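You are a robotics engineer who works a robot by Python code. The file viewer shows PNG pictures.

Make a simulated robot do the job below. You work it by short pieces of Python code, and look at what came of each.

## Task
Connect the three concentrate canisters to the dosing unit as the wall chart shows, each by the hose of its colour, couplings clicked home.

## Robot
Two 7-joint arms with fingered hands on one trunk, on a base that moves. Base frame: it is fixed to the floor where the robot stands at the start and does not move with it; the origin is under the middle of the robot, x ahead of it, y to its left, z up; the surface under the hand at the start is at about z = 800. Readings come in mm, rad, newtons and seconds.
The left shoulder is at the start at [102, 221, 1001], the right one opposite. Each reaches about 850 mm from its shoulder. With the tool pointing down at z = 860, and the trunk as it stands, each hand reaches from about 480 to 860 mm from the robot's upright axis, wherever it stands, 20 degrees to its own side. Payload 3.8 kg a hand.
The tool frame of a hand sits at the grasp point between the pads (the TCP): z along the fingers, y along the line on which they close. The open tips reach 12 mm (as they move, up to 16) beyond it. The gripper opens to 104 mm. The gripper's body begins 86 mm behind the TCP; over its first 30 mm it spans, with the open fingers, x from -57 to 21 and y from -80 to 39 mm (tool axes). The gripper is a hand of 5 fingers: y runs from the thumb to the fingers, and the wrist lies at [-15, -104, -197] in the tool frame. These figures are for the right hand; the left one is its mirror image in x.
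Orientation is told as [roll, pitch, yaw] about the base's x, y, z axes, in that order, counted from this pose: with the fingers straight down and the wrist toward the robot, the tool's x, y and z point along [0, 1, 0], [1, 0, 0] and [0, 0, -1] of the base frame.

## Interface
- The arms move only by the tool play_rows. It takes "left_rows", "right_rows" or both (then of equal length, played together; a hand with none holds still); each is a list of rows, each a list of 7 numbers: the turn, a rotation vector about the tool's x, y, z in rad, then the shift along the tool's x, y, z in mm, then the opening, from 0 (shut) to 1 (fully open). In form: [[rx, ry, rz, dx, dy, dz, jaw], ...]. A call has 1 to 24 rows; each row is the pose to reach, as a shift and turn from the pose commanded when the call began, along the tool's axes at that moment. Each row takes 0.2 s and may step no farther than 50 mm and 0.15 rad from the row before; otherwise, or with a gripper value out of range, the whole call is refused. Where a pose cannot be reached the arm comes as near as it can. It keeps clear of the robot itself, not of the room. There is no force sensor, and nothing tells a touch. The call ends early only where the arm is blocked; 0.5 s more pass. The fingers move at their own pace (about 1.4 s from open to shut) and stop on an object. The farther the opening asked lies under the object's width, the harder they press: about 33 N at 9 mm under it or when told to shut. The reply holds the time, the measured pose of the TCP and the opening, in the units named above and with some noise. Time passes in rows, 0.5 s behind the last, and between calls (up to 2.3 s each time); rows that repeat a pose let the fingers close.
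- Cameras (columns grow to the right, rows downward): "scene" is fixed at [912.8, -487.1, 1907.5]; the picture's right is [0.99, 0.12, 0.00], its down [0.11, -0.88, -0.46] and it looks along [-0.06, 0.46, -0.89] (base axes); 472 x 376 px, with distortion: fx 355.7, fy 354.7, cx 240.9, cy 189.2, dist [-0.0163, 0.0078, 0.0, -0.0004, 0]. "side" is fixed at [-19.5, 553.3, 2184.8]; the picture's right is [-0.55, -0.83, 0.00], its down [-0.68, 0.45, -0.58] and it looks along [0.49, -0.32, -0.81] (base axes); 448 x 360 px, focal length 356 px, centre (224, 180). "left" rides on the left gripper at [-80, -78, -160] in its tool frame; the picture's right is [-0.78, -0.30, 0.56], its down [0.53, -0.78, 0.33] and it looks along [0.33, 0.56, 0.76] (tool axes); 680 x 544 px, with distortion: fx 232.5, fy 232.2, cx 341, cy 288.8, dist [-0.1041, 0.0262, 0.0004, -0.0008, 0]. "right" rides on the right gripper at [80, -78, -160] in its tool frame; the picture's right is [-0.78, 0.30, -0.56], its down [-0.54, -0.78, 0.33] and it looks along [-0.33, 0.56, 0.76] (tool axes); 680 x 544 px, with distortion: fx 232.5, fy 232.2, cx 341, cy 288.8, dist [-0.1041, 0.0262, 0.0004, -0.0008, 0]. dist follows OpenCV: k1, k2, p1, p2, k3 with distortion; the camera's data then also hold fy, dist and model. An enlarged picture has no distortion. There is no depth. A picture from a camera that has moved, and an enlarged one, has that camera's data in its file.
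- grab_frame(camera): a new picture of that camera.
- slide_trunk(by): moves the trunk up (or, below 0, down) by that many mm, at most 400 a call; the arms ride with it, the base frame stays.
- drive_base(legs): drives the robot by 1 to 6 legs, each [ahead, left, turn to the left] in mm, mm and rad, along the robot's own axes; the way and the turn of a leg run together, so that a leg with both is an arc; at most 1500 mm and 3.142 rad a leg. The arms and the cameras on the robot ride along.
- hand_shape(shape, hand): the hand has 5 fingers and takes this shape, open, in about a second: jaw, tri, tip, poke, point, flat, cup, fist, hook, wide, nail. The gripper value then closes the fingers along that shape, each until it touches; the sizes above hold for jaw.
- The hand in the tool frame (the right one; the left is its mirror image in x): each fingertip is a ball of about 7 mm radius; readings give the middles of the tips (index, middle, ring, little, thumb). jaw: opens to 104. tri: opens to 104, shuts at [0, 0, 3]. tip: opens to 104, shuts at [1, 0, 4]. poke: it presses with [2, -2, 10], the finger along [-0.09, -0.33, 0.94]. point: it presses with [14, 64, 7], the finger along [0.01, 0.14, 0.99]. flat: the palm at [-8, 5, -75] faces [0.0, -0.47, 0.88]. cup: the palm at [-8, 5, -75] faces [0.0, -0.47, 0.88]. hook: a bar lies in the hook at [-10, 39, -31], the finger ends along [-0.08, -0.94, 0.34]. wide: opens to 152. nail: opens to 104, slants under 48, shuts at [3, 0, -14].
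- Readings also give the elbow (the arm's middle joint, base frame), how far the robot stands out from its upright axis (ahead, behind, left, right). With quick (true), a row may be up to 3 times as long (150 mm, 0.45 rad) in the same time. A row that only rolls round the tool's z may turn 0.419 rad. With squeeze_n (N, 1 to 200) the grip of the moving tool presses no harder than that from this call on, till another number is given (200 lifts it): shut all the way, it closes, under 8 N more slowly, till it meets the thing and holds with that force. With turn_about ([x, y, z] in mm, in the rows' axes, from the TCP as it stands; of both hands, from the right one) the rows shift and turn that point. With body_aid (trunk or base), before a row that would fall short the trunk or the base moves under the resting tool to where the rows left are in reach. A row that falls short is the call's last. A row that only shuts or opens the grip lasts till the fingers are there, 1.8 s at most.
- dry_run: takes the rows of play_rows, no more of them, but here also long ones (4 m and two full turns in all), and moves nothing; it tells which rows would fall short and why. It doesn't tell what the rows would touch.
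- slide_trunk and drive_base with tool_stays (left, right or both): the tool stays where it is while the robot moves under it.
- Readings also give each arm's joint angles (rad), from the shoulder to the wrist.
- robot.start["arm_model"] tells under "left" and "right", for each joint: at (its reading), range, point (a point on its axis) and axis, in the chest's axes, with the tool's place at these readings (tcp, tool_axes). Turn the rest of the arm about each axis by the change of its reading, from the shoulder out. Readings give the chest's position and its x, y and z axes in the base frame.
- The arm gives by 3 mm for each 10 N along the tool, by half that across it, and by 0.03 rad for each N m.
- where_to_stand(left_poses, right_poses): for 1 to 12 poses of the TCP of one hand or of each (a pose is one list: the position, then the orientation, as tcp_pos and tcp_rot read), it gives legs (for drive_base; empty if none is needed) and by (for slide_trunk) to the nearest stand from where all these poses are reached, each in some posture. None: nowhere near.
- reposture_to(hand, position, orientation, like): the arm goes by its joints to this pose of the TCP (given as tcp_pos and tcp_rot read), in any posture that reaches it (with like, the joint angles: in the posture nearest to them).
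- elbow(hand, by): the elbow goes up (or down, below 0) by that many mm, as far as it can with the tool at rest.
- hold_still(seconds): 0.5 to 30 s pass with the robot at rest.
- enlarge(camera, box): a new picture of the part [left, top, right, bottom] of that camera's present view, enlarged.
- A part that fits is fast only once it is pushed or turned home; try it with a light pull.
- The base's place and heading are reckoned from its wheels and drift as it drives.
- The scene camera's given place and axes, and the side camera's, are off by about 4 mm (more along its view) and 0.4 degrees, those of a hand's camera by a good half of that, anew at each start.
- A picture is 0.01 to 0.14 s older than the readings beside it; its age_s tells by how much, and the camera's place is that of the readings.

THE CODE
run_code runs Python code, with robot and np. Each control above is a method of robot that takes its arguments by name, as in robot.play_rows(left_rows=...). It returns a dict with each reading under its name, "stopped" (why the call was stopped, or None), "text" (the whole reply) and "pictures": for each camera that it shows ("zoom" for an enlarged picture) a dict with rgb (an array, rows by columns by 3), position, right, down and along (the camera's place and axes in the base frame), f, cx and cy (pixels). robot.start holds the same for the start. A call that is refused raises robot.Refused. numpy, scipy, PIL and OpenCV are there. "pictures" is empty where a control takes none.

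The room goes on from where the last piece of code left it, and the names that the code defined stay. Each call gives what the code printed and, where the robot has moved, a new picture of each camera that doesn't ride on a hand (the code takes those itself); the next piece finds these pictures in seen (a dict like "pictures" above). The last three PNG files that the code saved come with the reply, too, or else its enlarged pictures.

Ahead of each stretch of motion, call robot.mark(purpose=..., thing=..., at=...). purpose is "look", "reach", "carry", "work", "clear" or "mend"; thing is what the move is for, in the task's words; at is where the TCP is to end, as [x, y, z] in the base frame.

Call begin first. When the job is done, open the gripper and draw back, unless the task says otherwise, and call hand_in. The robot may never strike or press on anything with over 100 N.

Request:
begin()

```text
The code runs in /workdir/runs/start0.
time_s: 0.0
left_tcp_pos: [499.2, 365.4, 1064.1]
left_tcp_rot: [0.0, 0.0, 0.0]
left_gripper_width: 103.5
left_shape: jaw
left_fingertips: [[-6.0, 57.6, 3.6], [10.8, 59.4, 4.5], [29.0, 60.4, -0.1], [43.3, 56.8, -19.3], [0.3, -59.3, 1.3]]
left_joint angles: [1.593, 1.096, -0.302, 1.841, 1.271, -2.011, 0.421]
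left_elbow: [246.5, 480.8, 983.9]
right_tcp_pos: [588.1, -93.8, 983.0]
right_tcp_rot: [-0.001, 0.002, 0.0]
right_gripper_width: 103.5
right_shape: jaw
right_fingertips: [[5.7, 58.1, 3.4], [-10.9, 59.3, 4.1], [-28.0, 58.9, 0.5], [-42.7, 56.9, -19.5], [0.4, -58.4, 1.6]]
right_joint angles: [1.627, 0.396, -0.684, 1.784, 0.756, -2.011, 0.803]
right_elbow: [372.3, -318.9, 948.4]
trunk travel left (down, up): [-100.0, 356.0]
robot x, y, heading: [-1.0, -0.2, -0.003]
stands out: [665.0, 316.0, 553.0, 391.0]
chest position: [65.0, -0.4, 1013.6]
chest axes: [[0.9458, 0.0, -0.3246], [0.0, 1.0, -0.0001], [0.3246, 0.0001, 0.9458]]
at 0 s; pictures: scene, side
```

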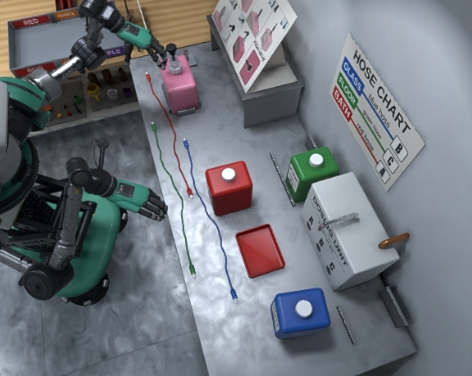

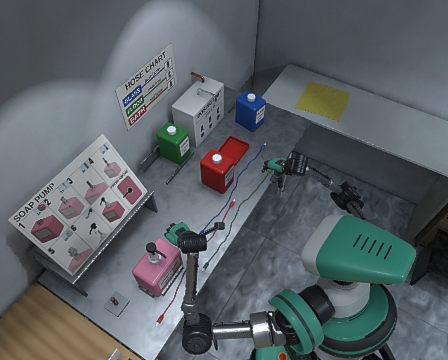

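```python
from PIL import Image
import numpy as np, cv2
print(robot.start.keys())
def save(p,name,s=1):
    im=Image.fromarray(p['rgb'])
    if s!=1: im=im.resize((int(im.width*s),int(im.height*s)),Image.LANCZOS)
    im.save(name)
r=robot.enlarge(camera='scene',box=[320,25,440,195]); save(r['pictures']['zoom'],'a.png'); print(r['text'])
print({k:(v if k!='rgb' else v.shape) for k,v in r['pictures']['zoom'].items()})
r=robot.enlarge(camera='scene',box=[260,140,420,350]); save(r['pictures']['zoom'],'b.png')
r=robot.enlarge(camera='side',box=[140,60,280,200]); save(r['pictures']['zoom'],'c.png')
print(robot.start['arm_model'])
```

```text
dict_keys(['stopped', 'text', 'time_s', 'left_tcp_pos', 'left_tcp_rot', 'left_gripper_width', 'left_shape', 'left_fingertips', 'left_joint angles', 'left_elbow', 'right_tcp_pos', 'right_tcp_rot', 'right_gripper_width', 'right_shape', 'right_fingertips', 'right_joint angles', 'right_elbow', 'trunk travel left (down, up)', 'robot x, y, heading', 'stands out', 'chest position', 'chest axes', 'pictures', 'arm_model'])
2.19 times; it has an f, cx and cy of its own
{'position': array([ 912.8, -487.1, 1907.5]), 'right': array([0.9924, 0.1227, 0.    ]), 'down': array([ 0.109 , -0.882 , -0.4585]), 'along': array([-0.0562,  0.455 , -0.8887]), 'f': 779.8, 'cx': -61.8, 'cy': 363.4, 'age_s': 0.065, 'rgb': (376, 472, 3)}
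{'left': {'at': [1.59401, 1.09659, -0.30159, 1.84185, 1.27008, -2.0101, 0.41993], 'range': [[-1.15192, 2.96706], [-0.40143, 2.56563], [-2.56563, 2.56563], [0.03491, 2.51327], [-2.86234, 2.86234], [-2.00713, 2.00713], [-3.00197, 3.00197]], 'point': [[39.6, 152.0, 0.2], [39.6, 221.0, 0.2], [79.6, 299.0, 1.1], [180.0, 476.8, 31.8], [206.6, 462.4, 136.5], [231.2, 380.0, 342.3], [276.8, 380.1, 311.5]], 'axis': [[0.0, -1.0, -0.0001], [-0.0236, -0.0001, 0.9997], [-0.4565, -0.8897, -0.0108], [0.8563, -0.436, -0.277], [-0.1107, 0.369, -0.9228], [-0.2284, -0.9131, -0.3378], [-0.8284, -0.0001, 0.5602]], 'slides': [False, False, False, False, False, False, False], 'tcp': [394.0, 365.1, 189.6], 'tool_axes': [[0.0, 1.0, 0.0001], [0.9459, 0.0, 0.3244], [0.3244, 0.0001, -0.9459]]}, 'right': {'at': [1.62734, 0.39567, -0.68365, 1.78285, 0.75555, -2.0101, 0.80215], 'range': [[-1.15192, 2.96706], [-0.40143, 2.56563], [-2.56563, 2.56563], [0.03491, 2.51327], [-2.86234, 2.86234], [-2.00713, 2.00713], [-3.00197, 3.00197]], 'point': [[39.6, -152.2, 0.1], [39.6, -221.2, 0.1], [120.3, -254.9, 4.7], [314.5, -316.5, 38.8], [342.4, -255.7, 124.9], [342.5, -110.5, 294.2], [388.1, -110.5, 263.4]], 'axis': [[0.0, -1.0, -0.0001], [0.0569, 0.0001, -0.9984], [0.9213, -0.3854, 0.0525], [-0.3342, -0.7154, 0.6135], [0.0005, 0.6508, 0.7592], [0.4029, -0.695, 0.5955], [0.8281, -0.0002, -0.5605]], 'slides': [False, False, False, False, False, False, False], 'tcp': [505.3, -95.6, 141.4], 'tool_axes': [[0.0, 1.0, -0.0003], [0.946, 0.0001, 0.324], [0.324, -0.0003, -0.946]]}}
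at 0 s; pictures: a.png, b.png, c.png
```

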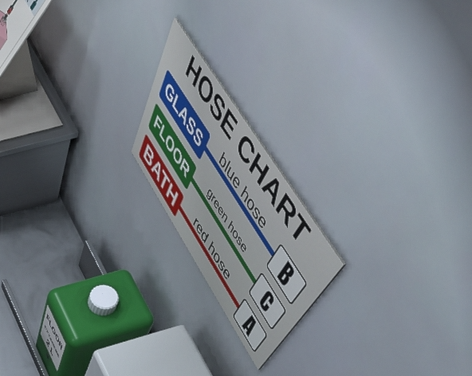

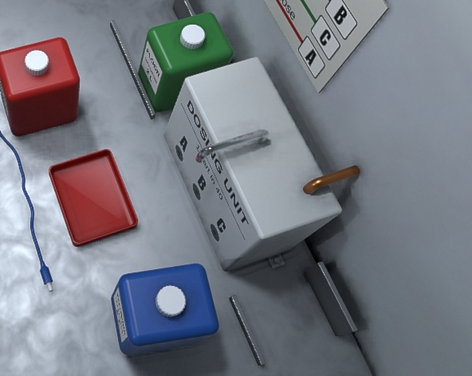

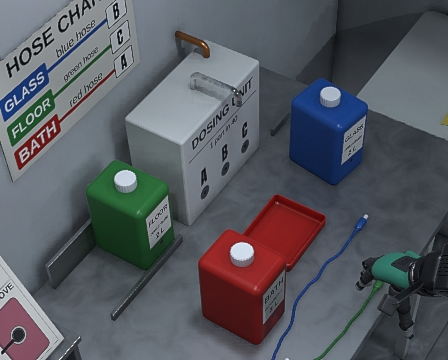

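```python
r=robot.grab_frame(camera='right'); save(r['pictures']['right'],'a.png',1.5); R0=r['pictures']['right']
r=robot.grab_frame(camera='left'); save(r['pictures']['left'],'b.png',1.5); L0=r['pictures']['left']
r=robot.enlarge(camera='side',box=[190,130,265,200]); save(r['pictures']['zoom'],'c.png',2)
print({k:(v if k!='rgb' else v.shape) for k,v in R0.items()})
```

```text
{'position': array([ 510.6,  -16.1, 1141.5]), 'right': array([ 0.2959, -0.7764,  0.5565]), 'down': array([-0.777 , -0.5345, -0.3326]), 'along': array([ 0.5556, -0.3339, -0.7614]), 'f': 232.5, 'cx': 341.0, 'cy': 288.8, 'fy': 232.2, 'dist': array([-0.1041,  0.0262,  0.0004, -0.0008,  0.    ]), 'model': 'radial', 'age_s': 0.057, 'rgb': (544, 680, 3)}
at 0 s; pictures: a.png, b.png, c.png
```

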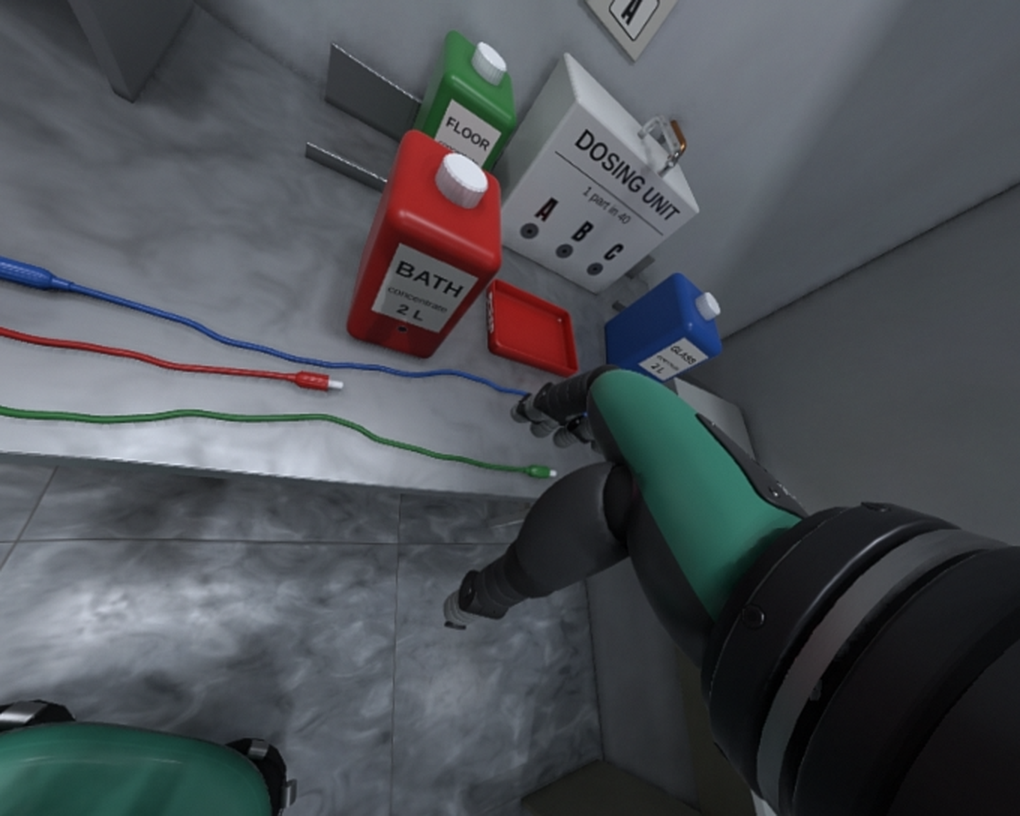

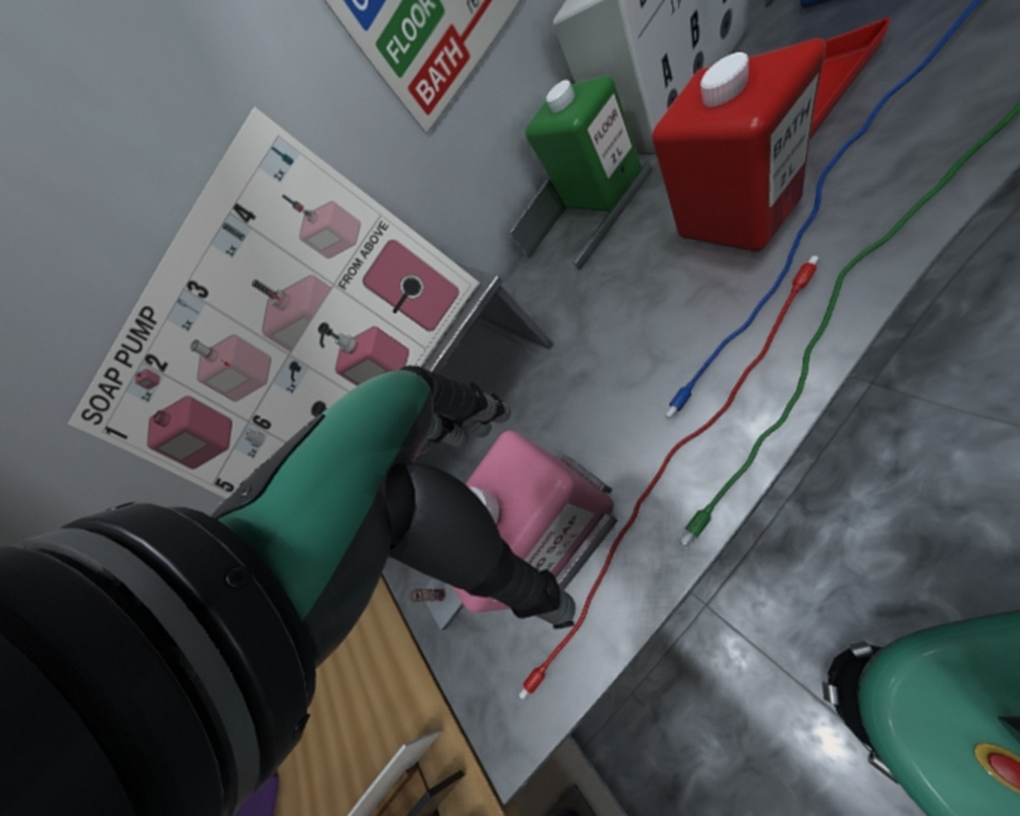

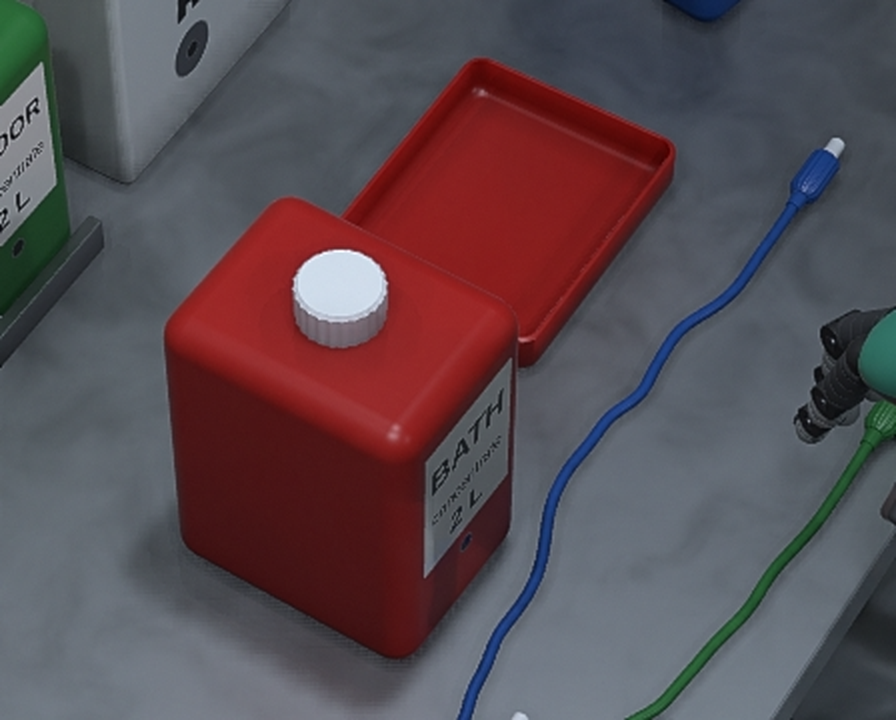

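```python
from PIL import ImageDraw
from scipy.spatial.transform import Rotation as Rot
np.set_printoptions(precision=2,suppress=True,linewidth=160)
def ray(p,u,v):
    fx=p['f']; fy=p.get('fy',fx)
    if 'dist' in p and p['dist'] is not None:
        K=np.array([[fx,0,p['cx']],[0,fy,p['cy']],[0,0,1.]])
        xy=cv2.undistortPointsIter(np.array([[[u,v]]],float),K,np.array(p['dist'],float),None,None,(3,50,1e-9))[0,0]
    else: xy=[(u-p['cx'])/fx,(v-p['cy'])/fy]
    d=xy[0]*np.array(p['right'])+xy[1]*np.array(p['down'])+np.array(p['along'])
    return np.array(p['position'],float),d/np.linalg.norm(d)
def proj(p,X):
    X=np.atleast_2d(np.array(X,float))-p['position']
    c=np.stack([X@p['right'],X@p['down'],X@p['along']],1)
    x=c[:,0]/c[:,2]; y=c[:,1]/c[:,2]
    if 'dist' in p and p['dist'] is not None:
        k1,k2,p1,p2,k3=p['dist']; r2=x*x+y*y; k=1+k1*r2+k2*r2*r2+k3*r2**3
        x,y=x*k+2*p1*x*y+p2*(r2+2*x*x), y*k+p1*(r2+2*y*y)+2*p2*x*y
    return np.squeeze(np.stack([p['f']*x+p['cx'],p.get('fy',p['f'])*y+p['cy']],1))
def onz(p,u,v,z):
    o,d=ray(p,u,v); return o+d*(z-o[2])/d[2]
def tri(obs):
    A=np.zeros((3,3)); b=np.zeros(3); rs=[ray(*o) for o in obs]
    for o,d in rs:
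        M=np.eye(3)-np.outer(d,d); A+=M; b+=M@o
    X=np.linalg.solve(A,b)
    return X,[round(float(np.linalg.norm(np.cross(X-o,d))),2) for o,d in rs]
def zoom(cam,box):
    return robot.enlarge(camera=cam,box=[float(b) for b in box])['pictures']['zoom']
full={}
def grab(cam):
    full[cam]=robot.grab_frame(camera=cam)['pictures'][cam]; return full[cam]
for c in ['scene','side','left','right']: grab(c)
def zat(cam,X,mag=6):
    p=full[cam]; u,v=proj(p,X); h,w=p['rgb'].shape[:2]
    bw,bh=w/mag,h/mag
    l=min(max(u-bw/2,0),w-bw); t=min(max(v-bh/2,0),h-bh)
    return zoom(cam,[round(l),round(t),round(l)+int(bw),round(t)+int(bh)])
def grid(p,s=1,step=50):
    im=Image.fromarray(p['rgb']); 
    if s!=1: im=im.resize((int(im.width*s),int(im.height*s)),Image.LANCZOS)
    d=ImageDraw.Draw(im); h,w=p['rgb'].shape[:2]
    for x in range(0,w,step):
        d.line([((x+.5)*s,0),((x+.5)*s,8)],fill=(255,255,0)); d.text(((x+.5)*s+2,8),str(x),fill=(255,255,0))
    for y in range(0,h,step):
        d.line([(0,(y+.5)*s),(8,(y+.5)*s)],fill=(255,255,0)); d.text((10,(y+.5)*s-4),str(y),fill=(255,255,0))
    return im
def mont(ims,name,cols=2):
    w=max(i.width for i in ims); h=max(i.height for i in ims); rows=(len(ims)+cols-1)//cols
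    M=Image.new('RGB',(w*cols,h*rows))
    for k,i in enumerate(ims): M.paste(i,((k%cols)*w,(k//cols)*h))
    M.save(name)
Z={}
Z['r_unit']=zoom('right',[320,115,433,205]); save(Z['r_unit'],'a.png',1.5)
Z['r_red']=zoom('right',[180,190,293,280]); save(Z['r_red'],'b.png',1.5)
Z['l_pl']=zoom('left',[405,260,540,370]); save(Z['l_pl'],'c.png',1.5)
```

```text
at 0 s; pictures: a.png, b.png, c.png
```

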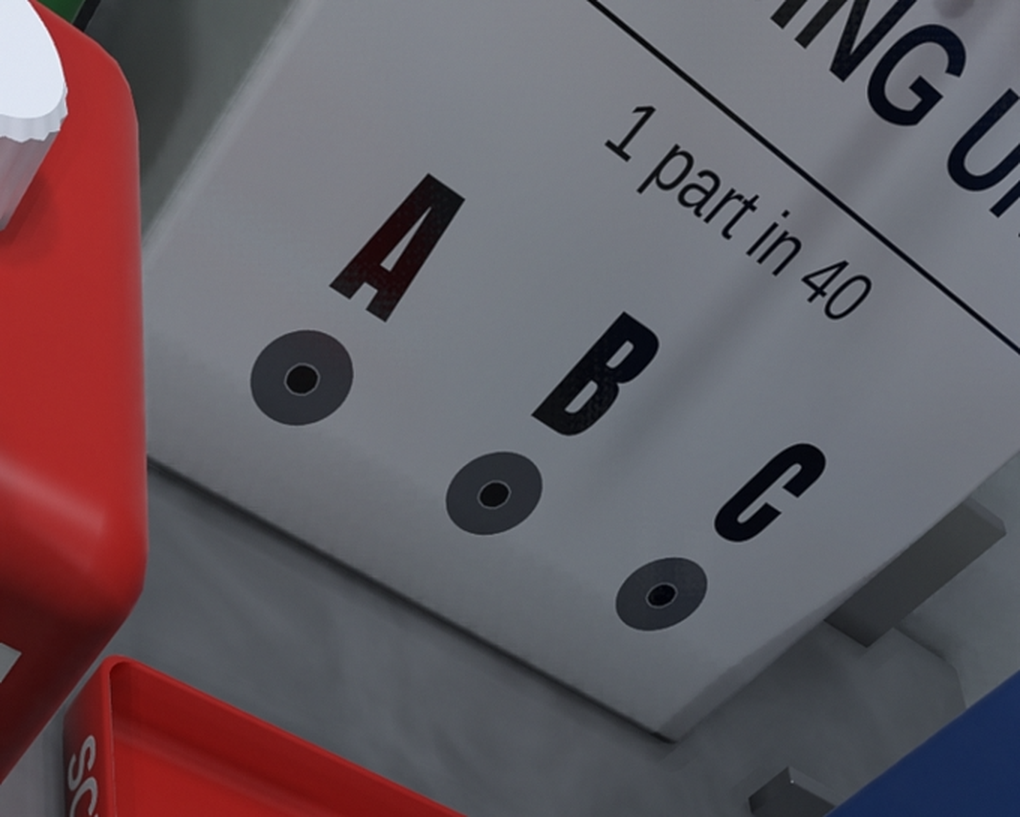

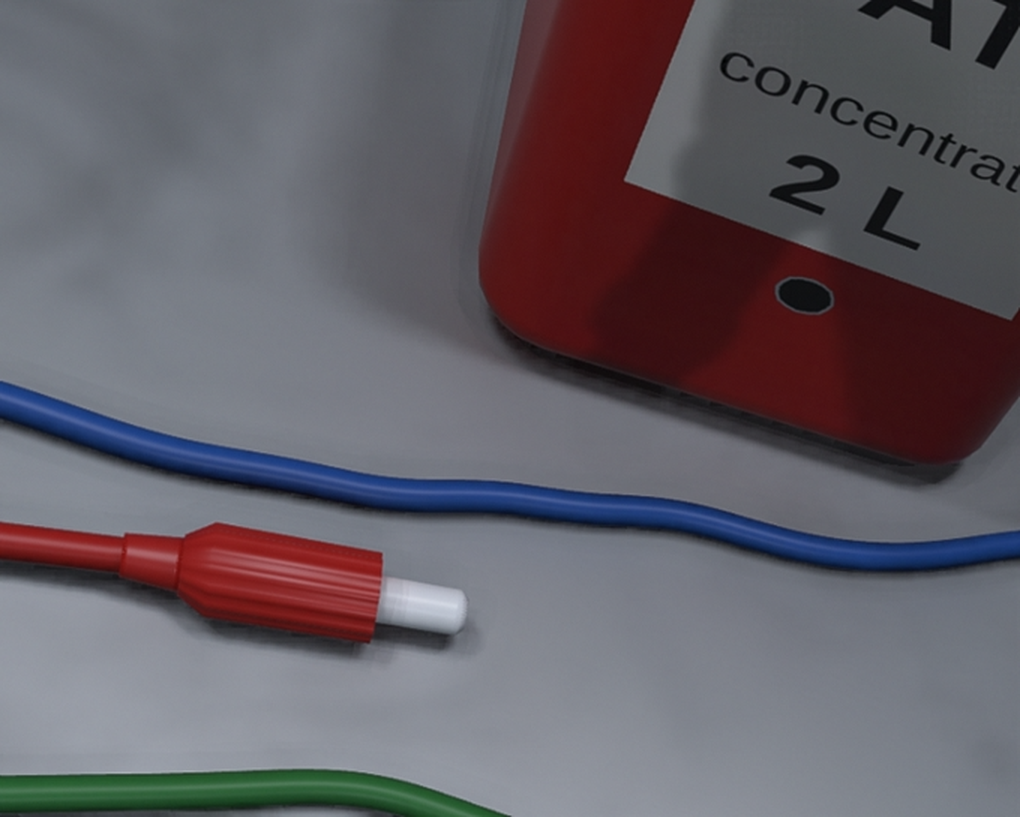

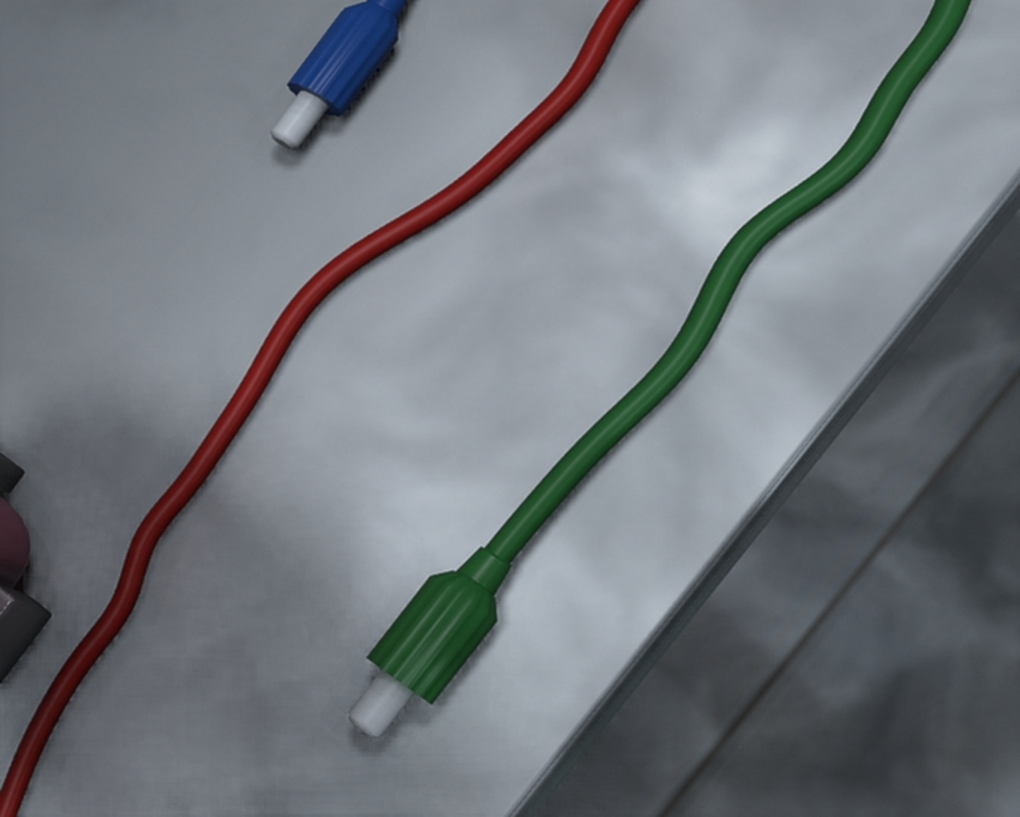

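```python
S,D,L,R=full['scene'],full['side'],full['left'],full['right']
pts={}
def T(n,*obs):
    X,e=tri(obs); pts[n]=X; print(n,X,e)
T('A',(R,530/1.5,231/1.5),(L,673/1.5,97/1.5),(D,140+205*140/448-0,88-8+ (192-64)*140/448))
T('capred',(R,464/1.5,174/1.5),(L,724/1.5,70/1.5),(S,229,174),(D,215.5,156))
T('capgreen',(R,490/1.5,57/1.5),(L,560/1.5,88/1.5),(S,316,159),(D,171.5,129))
T('capblue',(R,711/1.5,305/1.5),(S,303,309),(D,251,96))
T('redtip1',(R,341/1.5,385/1.5),(L,815/1.5,258/1.5),(S,192,198))
T('redtip2',(L,522/1.5,695/1.5),(S,147,72),(D,157,325))
T('greentip1',(R,555/1.5,473/1.5),(S,195,278))
T('greentip2',(L,684/1.5,542/1.5),(S,152,121),(D,203,271))
T('bluetip1',(S,237,302),(D,266,143))
T('bluetip2',(L,669/1.5,415/1.5),(S,184,138))
```

```text
A [1138.69  -76.32  836.14] [30.36, 12.76, 35.22]
capred [815.76  34.52 987.64] [4.17, 3.89, 4.67, 7.29]
capgreen [1068.16  116.16  990.18] [3.74, 5.42, 2.46, 3.44]
capblue [1051.91 -326.48  983.76] [1.66, 3.95, 4.35]
redtip1 [682.29  24.26 810.21] [3.53, 0.9, 3.8]
redtip2 [390.47 573.64 815.56] [3.45, 3.9, 1.52]
greentip1 [ 741.82 -245.55  803.72] [2.43, 2.43]
greentip2 [472.28 325.   816.2 ] [3.32, 3.89, 2.02]
bluetip1 [ 878.56 -303.44  807.92] [0.17, 0.17]
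bluetip2 [607.86 262.97 814.78] [2.77, 2.77]
at 0 s; pictures: none, as the robot has not moved
```

```python
Z['s_unit']=zoom('scene',[295,205,373,267])
Z['d_unit']=zoom('side',[170,85,244,145])
Z['l_unit']=zoom('left',[390,0,503,130])
Z['d_blue']=zoom('side',[215,85,289,145])
mont([grid(Z['s_unit'],2),grid(Z['d_unit'],2)],'a.png')
grid(Z['l_unit'],1.6).save('b.png')
grid(Z['d_blue'],2.2).save('c.png')
```

```text
at 0 s; pictures: a.png, b.png, c.png
```

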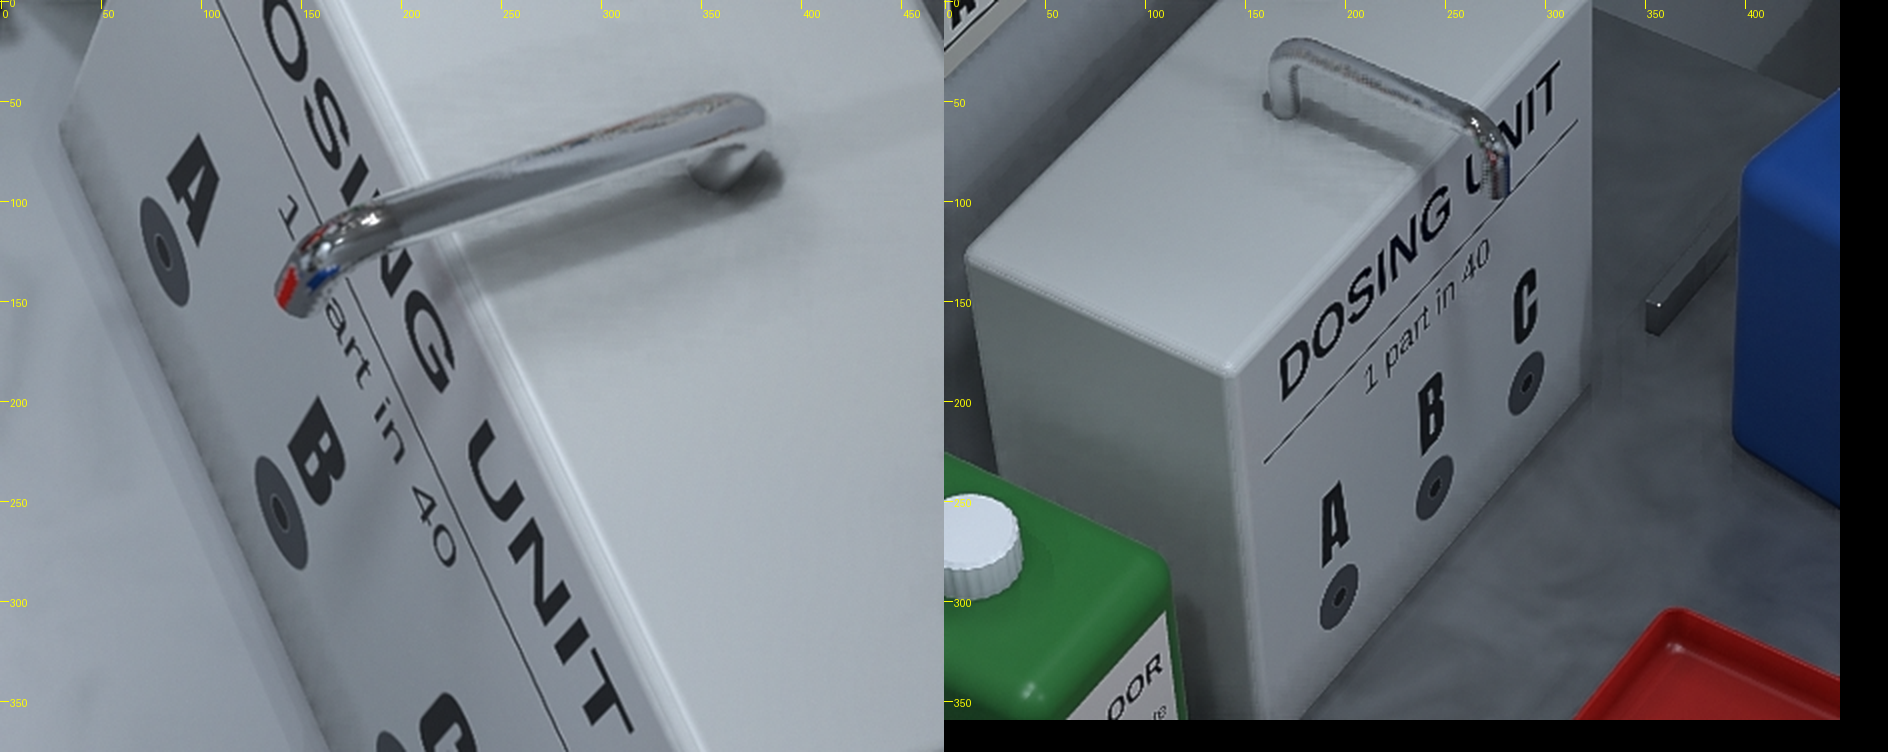

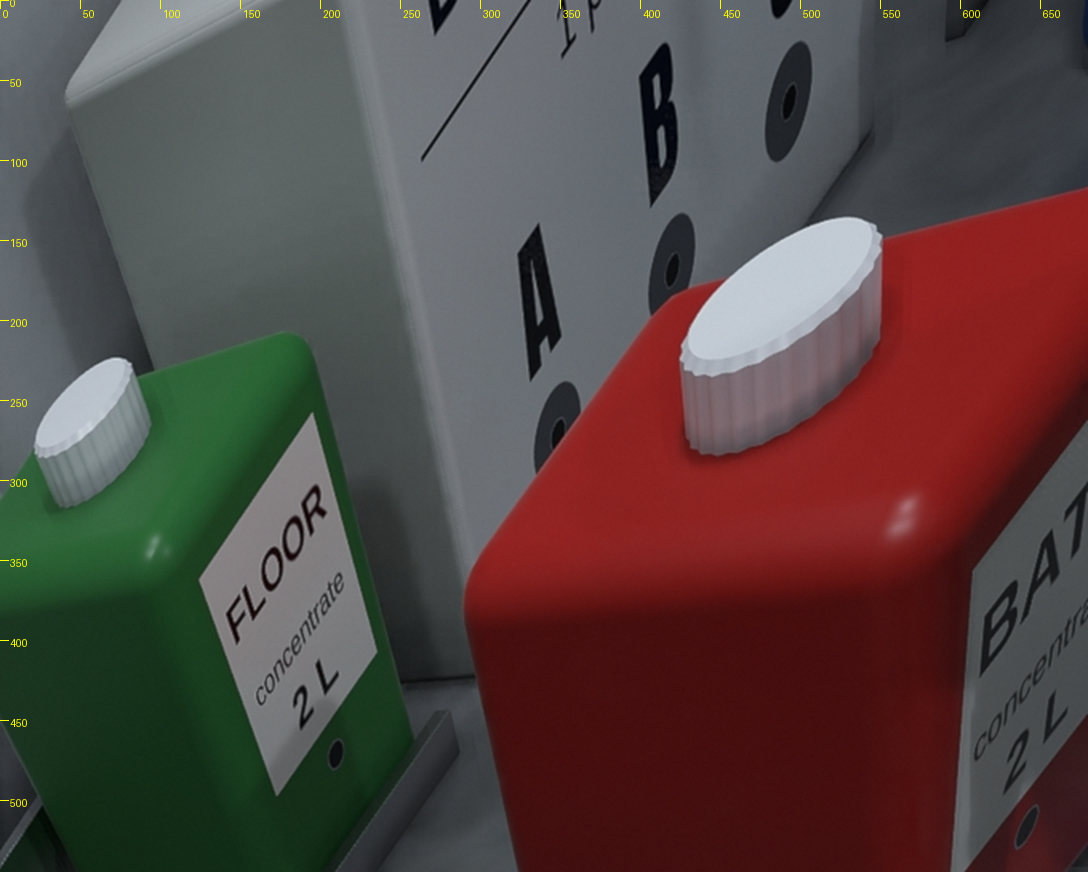

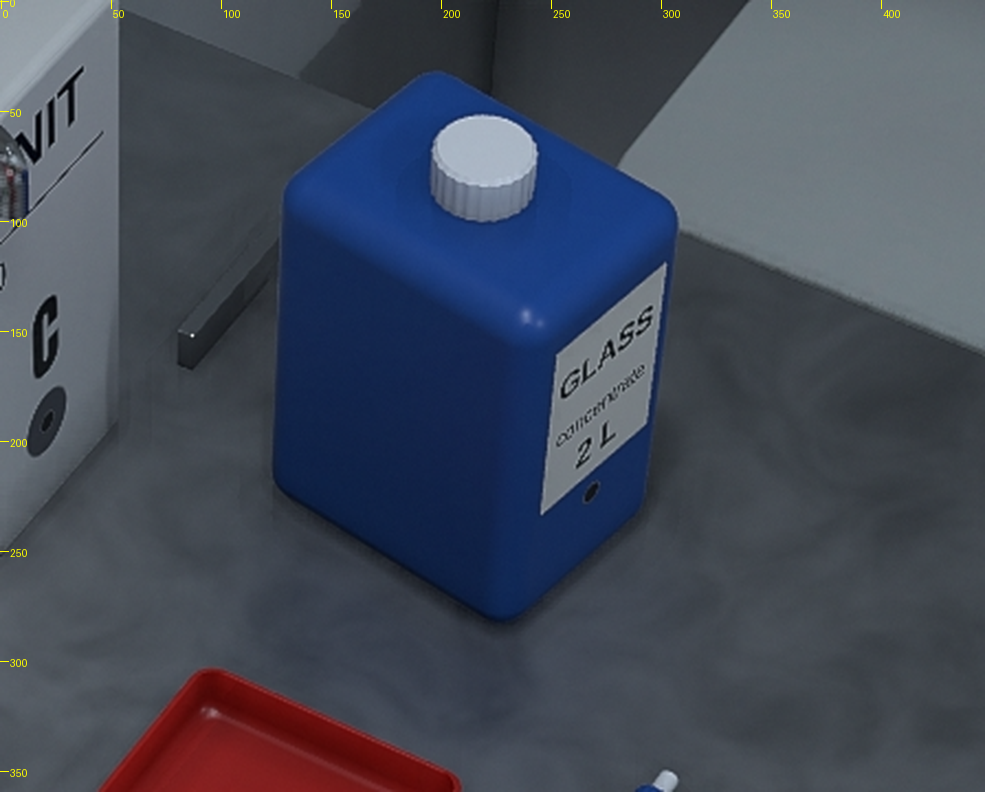

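```python
Z['d_red']=zoom('side',[190,135,264,195])
Z['d_green']=zoom('side',[135,120,209,180])
Z['s_red']=zoom('scene',[172,150,250,212])
Z['s_blue']=zoom('scene',[262,280,340,342])
Z['s_green']=zoom('scene',[266,143,344,205])
Z['s_unit2']=zoom('scene',[295,230,373,292])
mont([grid(Z[k],2) for k in ['d_red','d_green','s_red','s_blue']],'a.png')
Z['r_blue']=zoom('right',[385,175,498,265])
Z['r_redf']=zoom('right',[228,140,341,240])
mont([grid(Z[k],1.4) for k in ['r_blue','r_redf']],'b.png')
mont([grid(Z[k],2) for k in ['s_green','s_unit2']],'c.png')
```

```text
at 0 s; pictures: a.png, b.png, c.png
```

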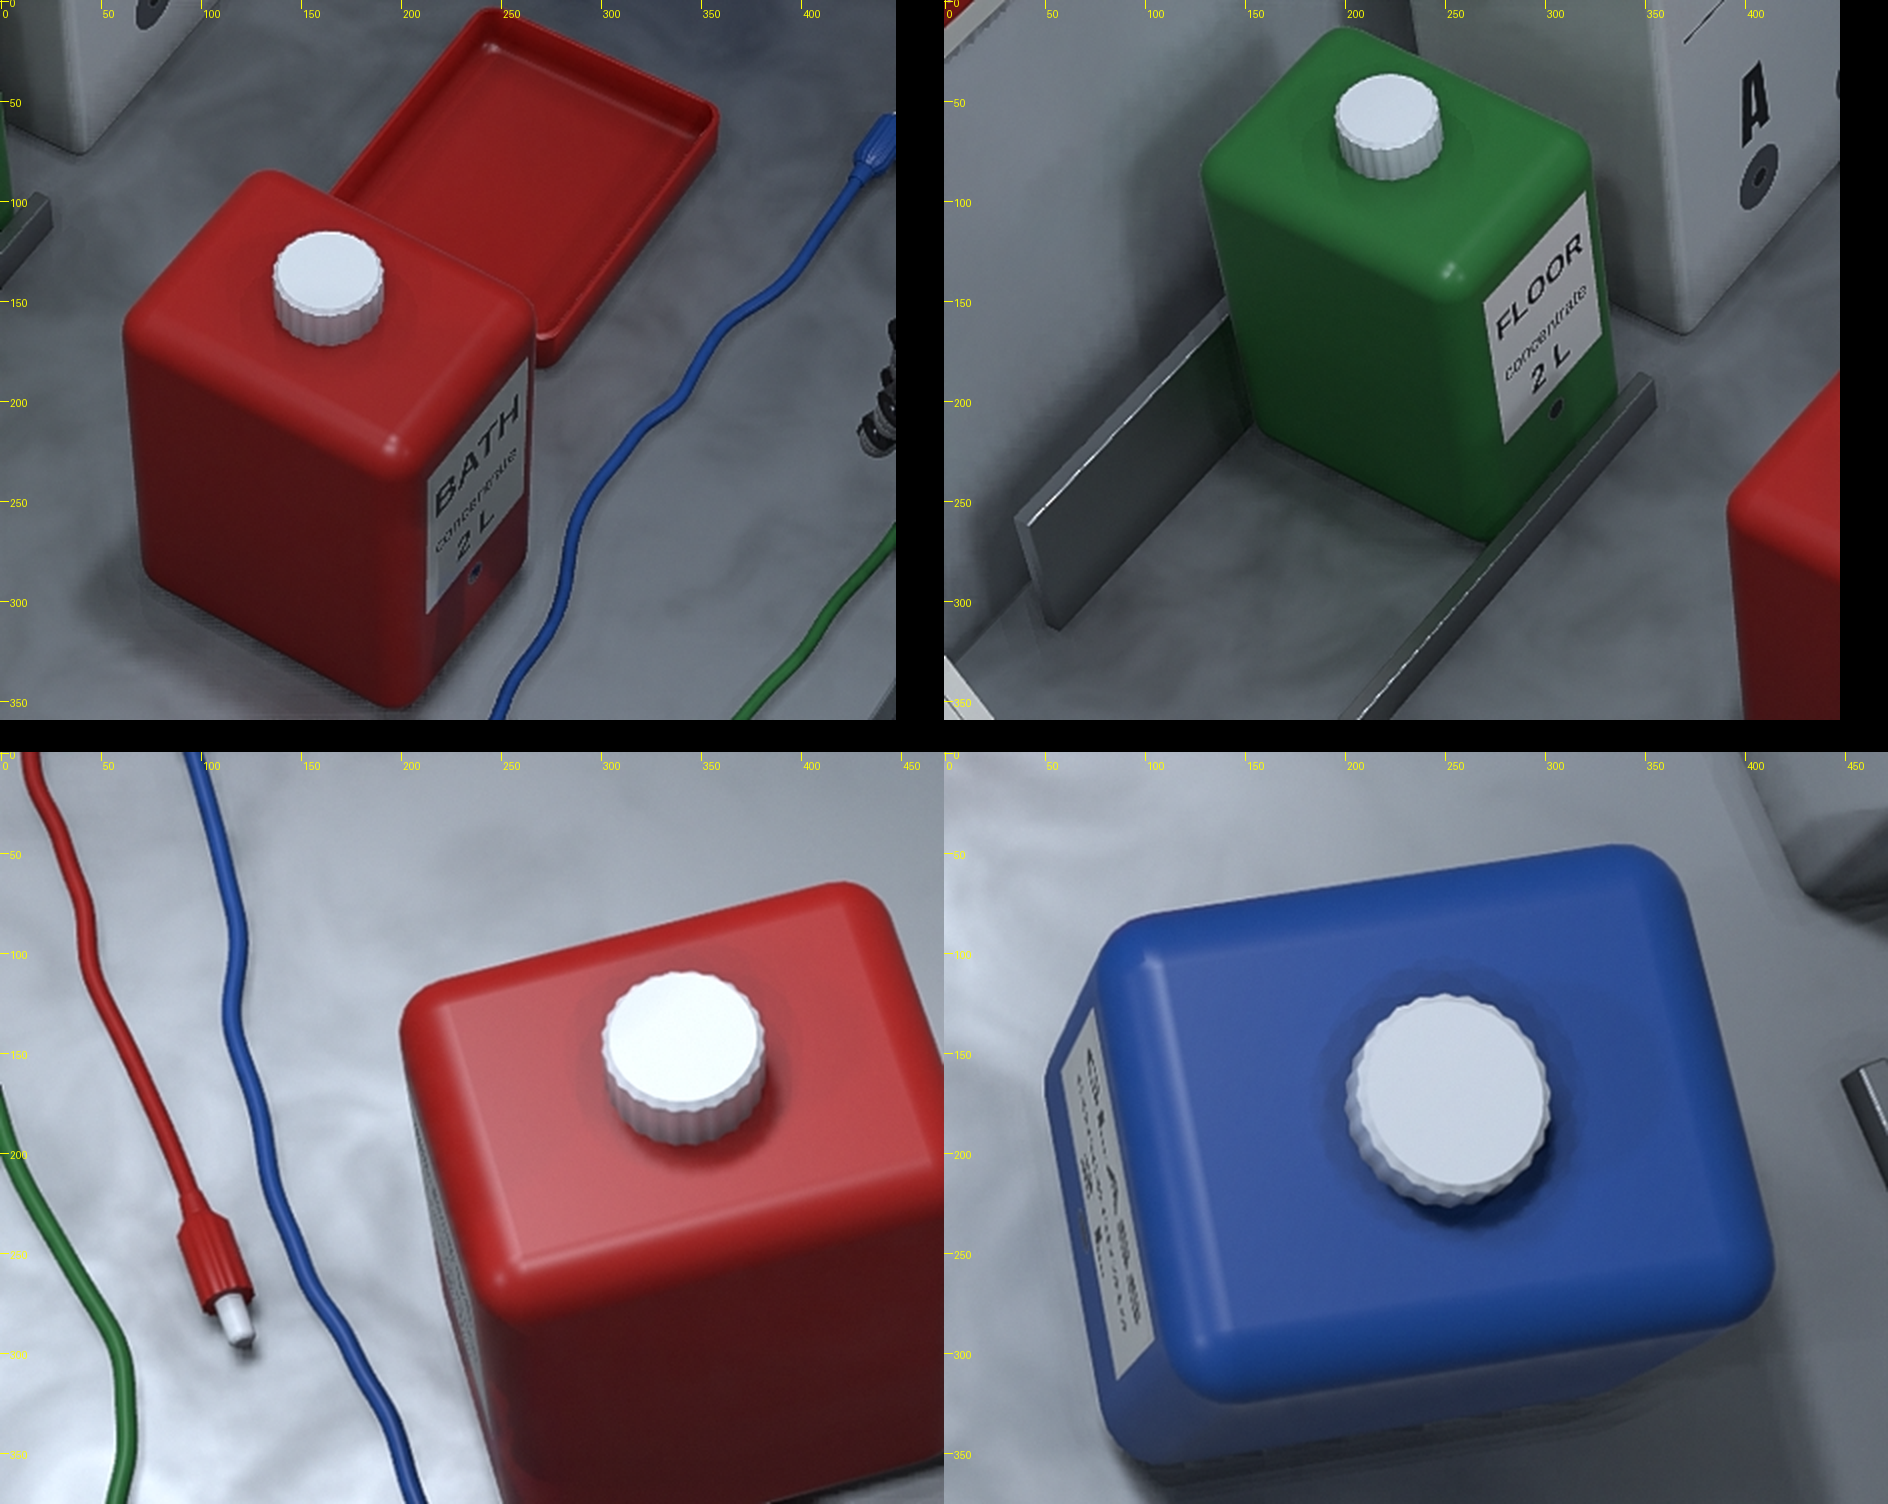

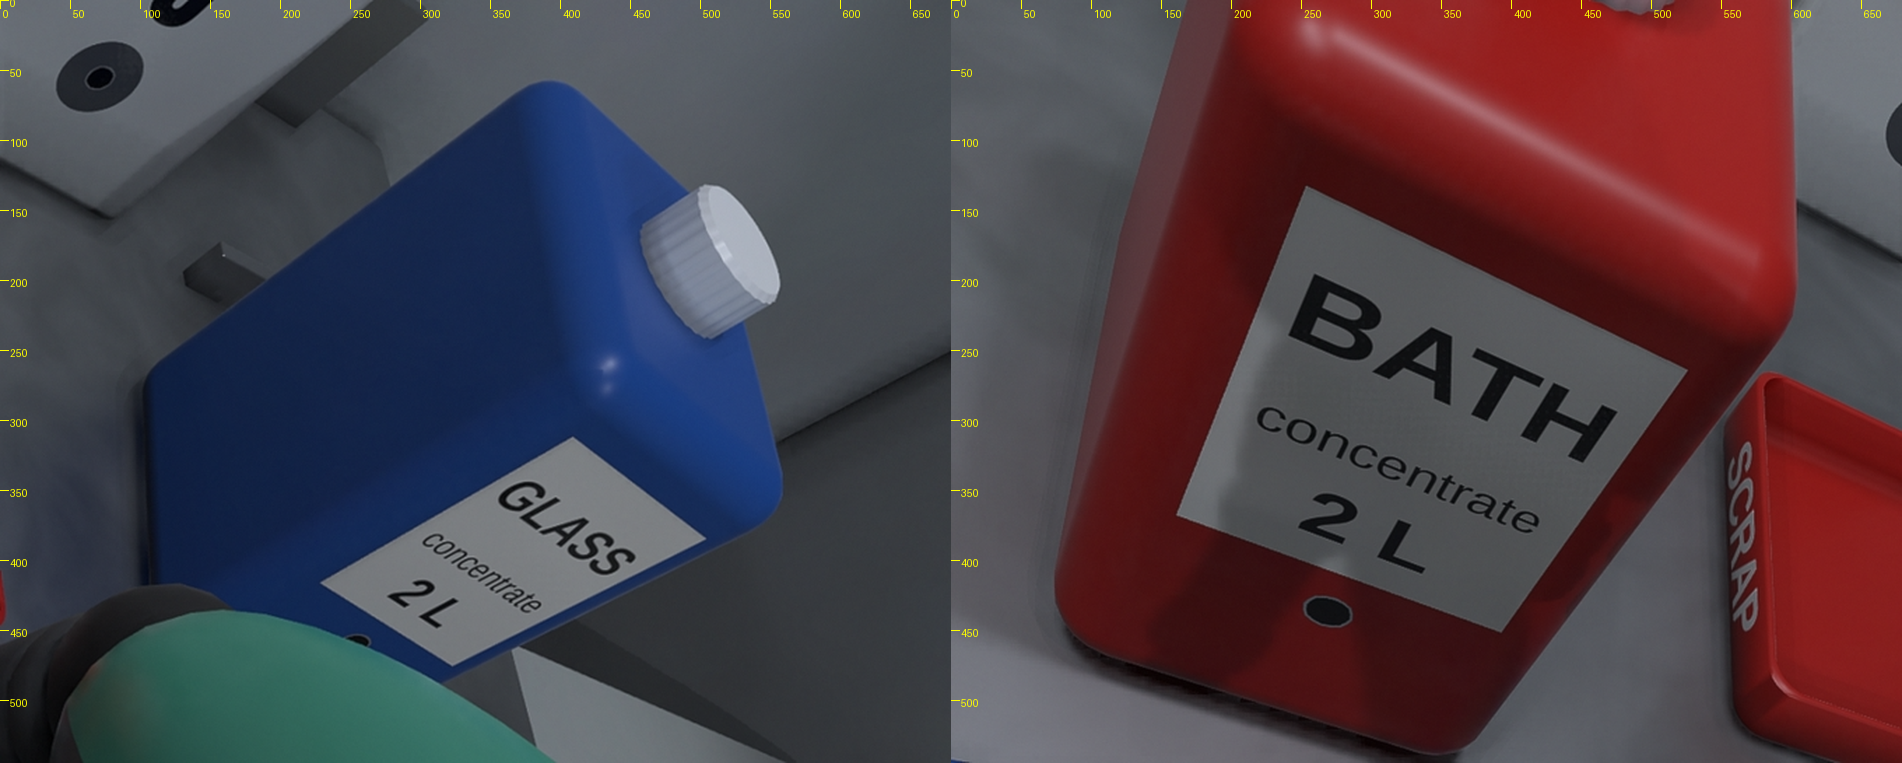

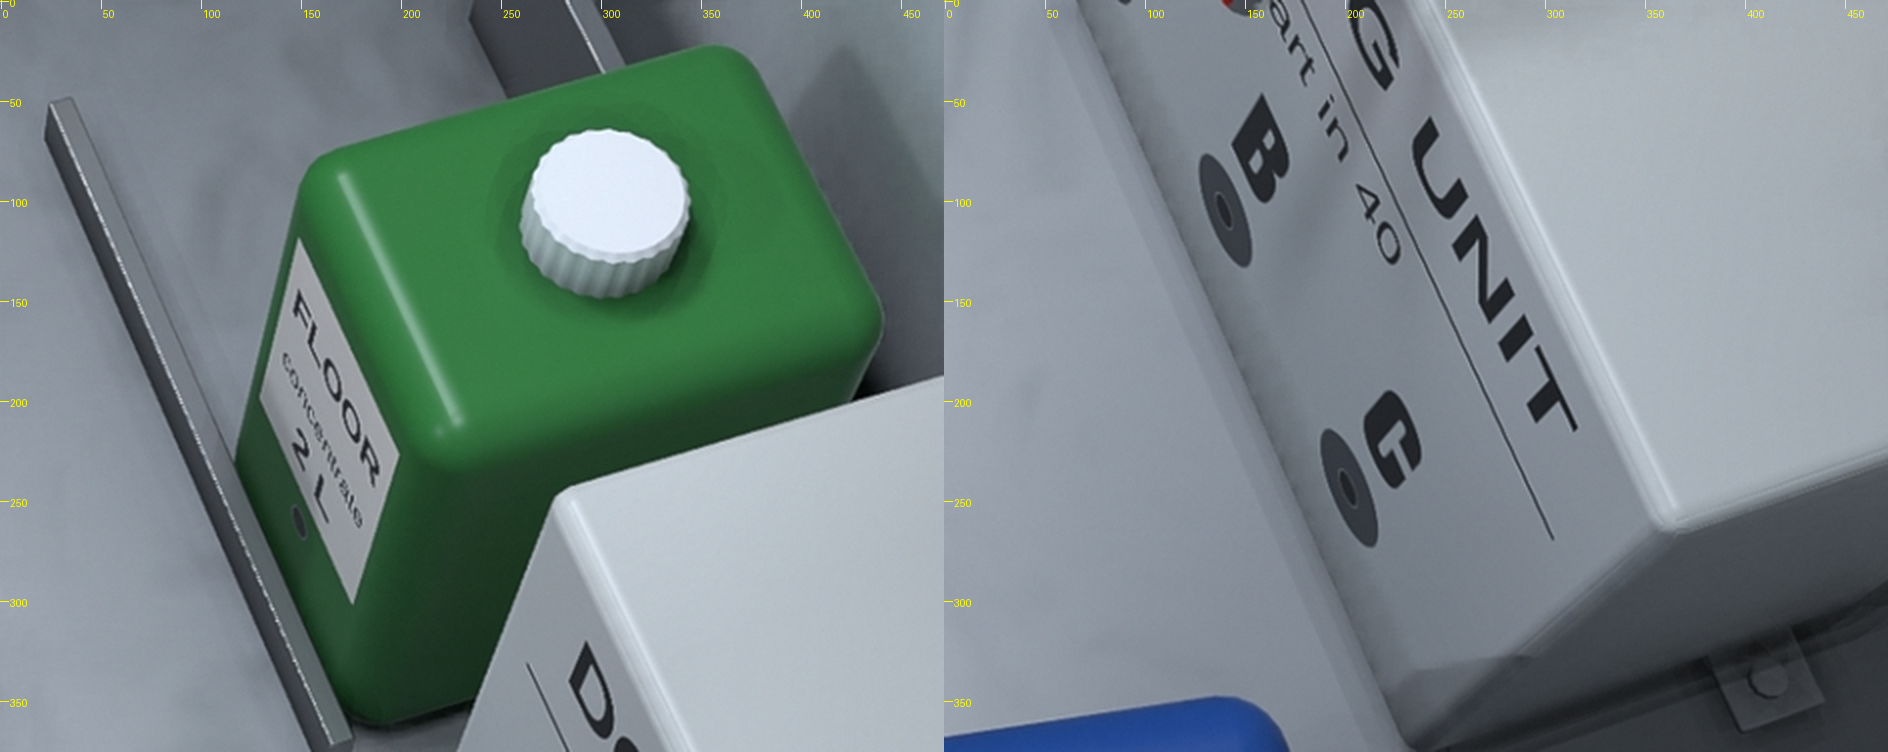

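```python
names=['redtip1','redtip2','greentip1','greentip2','bluetip1','bluetip2']
def crop(p,X,half=70,s=3):
    u,v=proj(p,X); l=int(u-half); t=int(v-half)
    im=Image.fromarray(p['rgb']).crop((l,t,l+2*half,t+2*half)).resize((2*half*s,2*half*s),Image.LANCZOS)
    q=dict(p); q['rgb']=np.array(im); q['f']=p['f']*s; q['cx']=(p['cx']-l+.5)*s-.5; q['cy']=(p['cy']-t+.5)*s-.5
    if 'fy' in p: q['fy']=p['fy']*s
    return q
C={}
for grp,fn in [(names[:2],'a.png'),(names[2:4],'b.png'),(names[4:],'c.png')]:
    ims=[]
    for n in grp:
        for cam in ['scene','side','left','right']:
            u,v=proj(full[cam],pts[n]); h,w=full[cam]['rgb'].shape[:2]
            if 0<u<w and 0<v<h:
                z=zat(cam,pts[n]); 
                C[n,cam]=crop(z,pts[n],100 if cam in('left','right') else 100,2) if cam in('scene','side') else crop(z,pts[n],200,1)
                im=grid(C[n,cam]); ImageDraw.Draw(im).text((150,380),n+' '+cam,fill=(255,255,0))
            else: im=Image.new('RGB',(400,400))
            ims.append(im)
    mont(ims,fn,4)
```

```text
at 0 s; pictures: a.png, b.png, c.png
```

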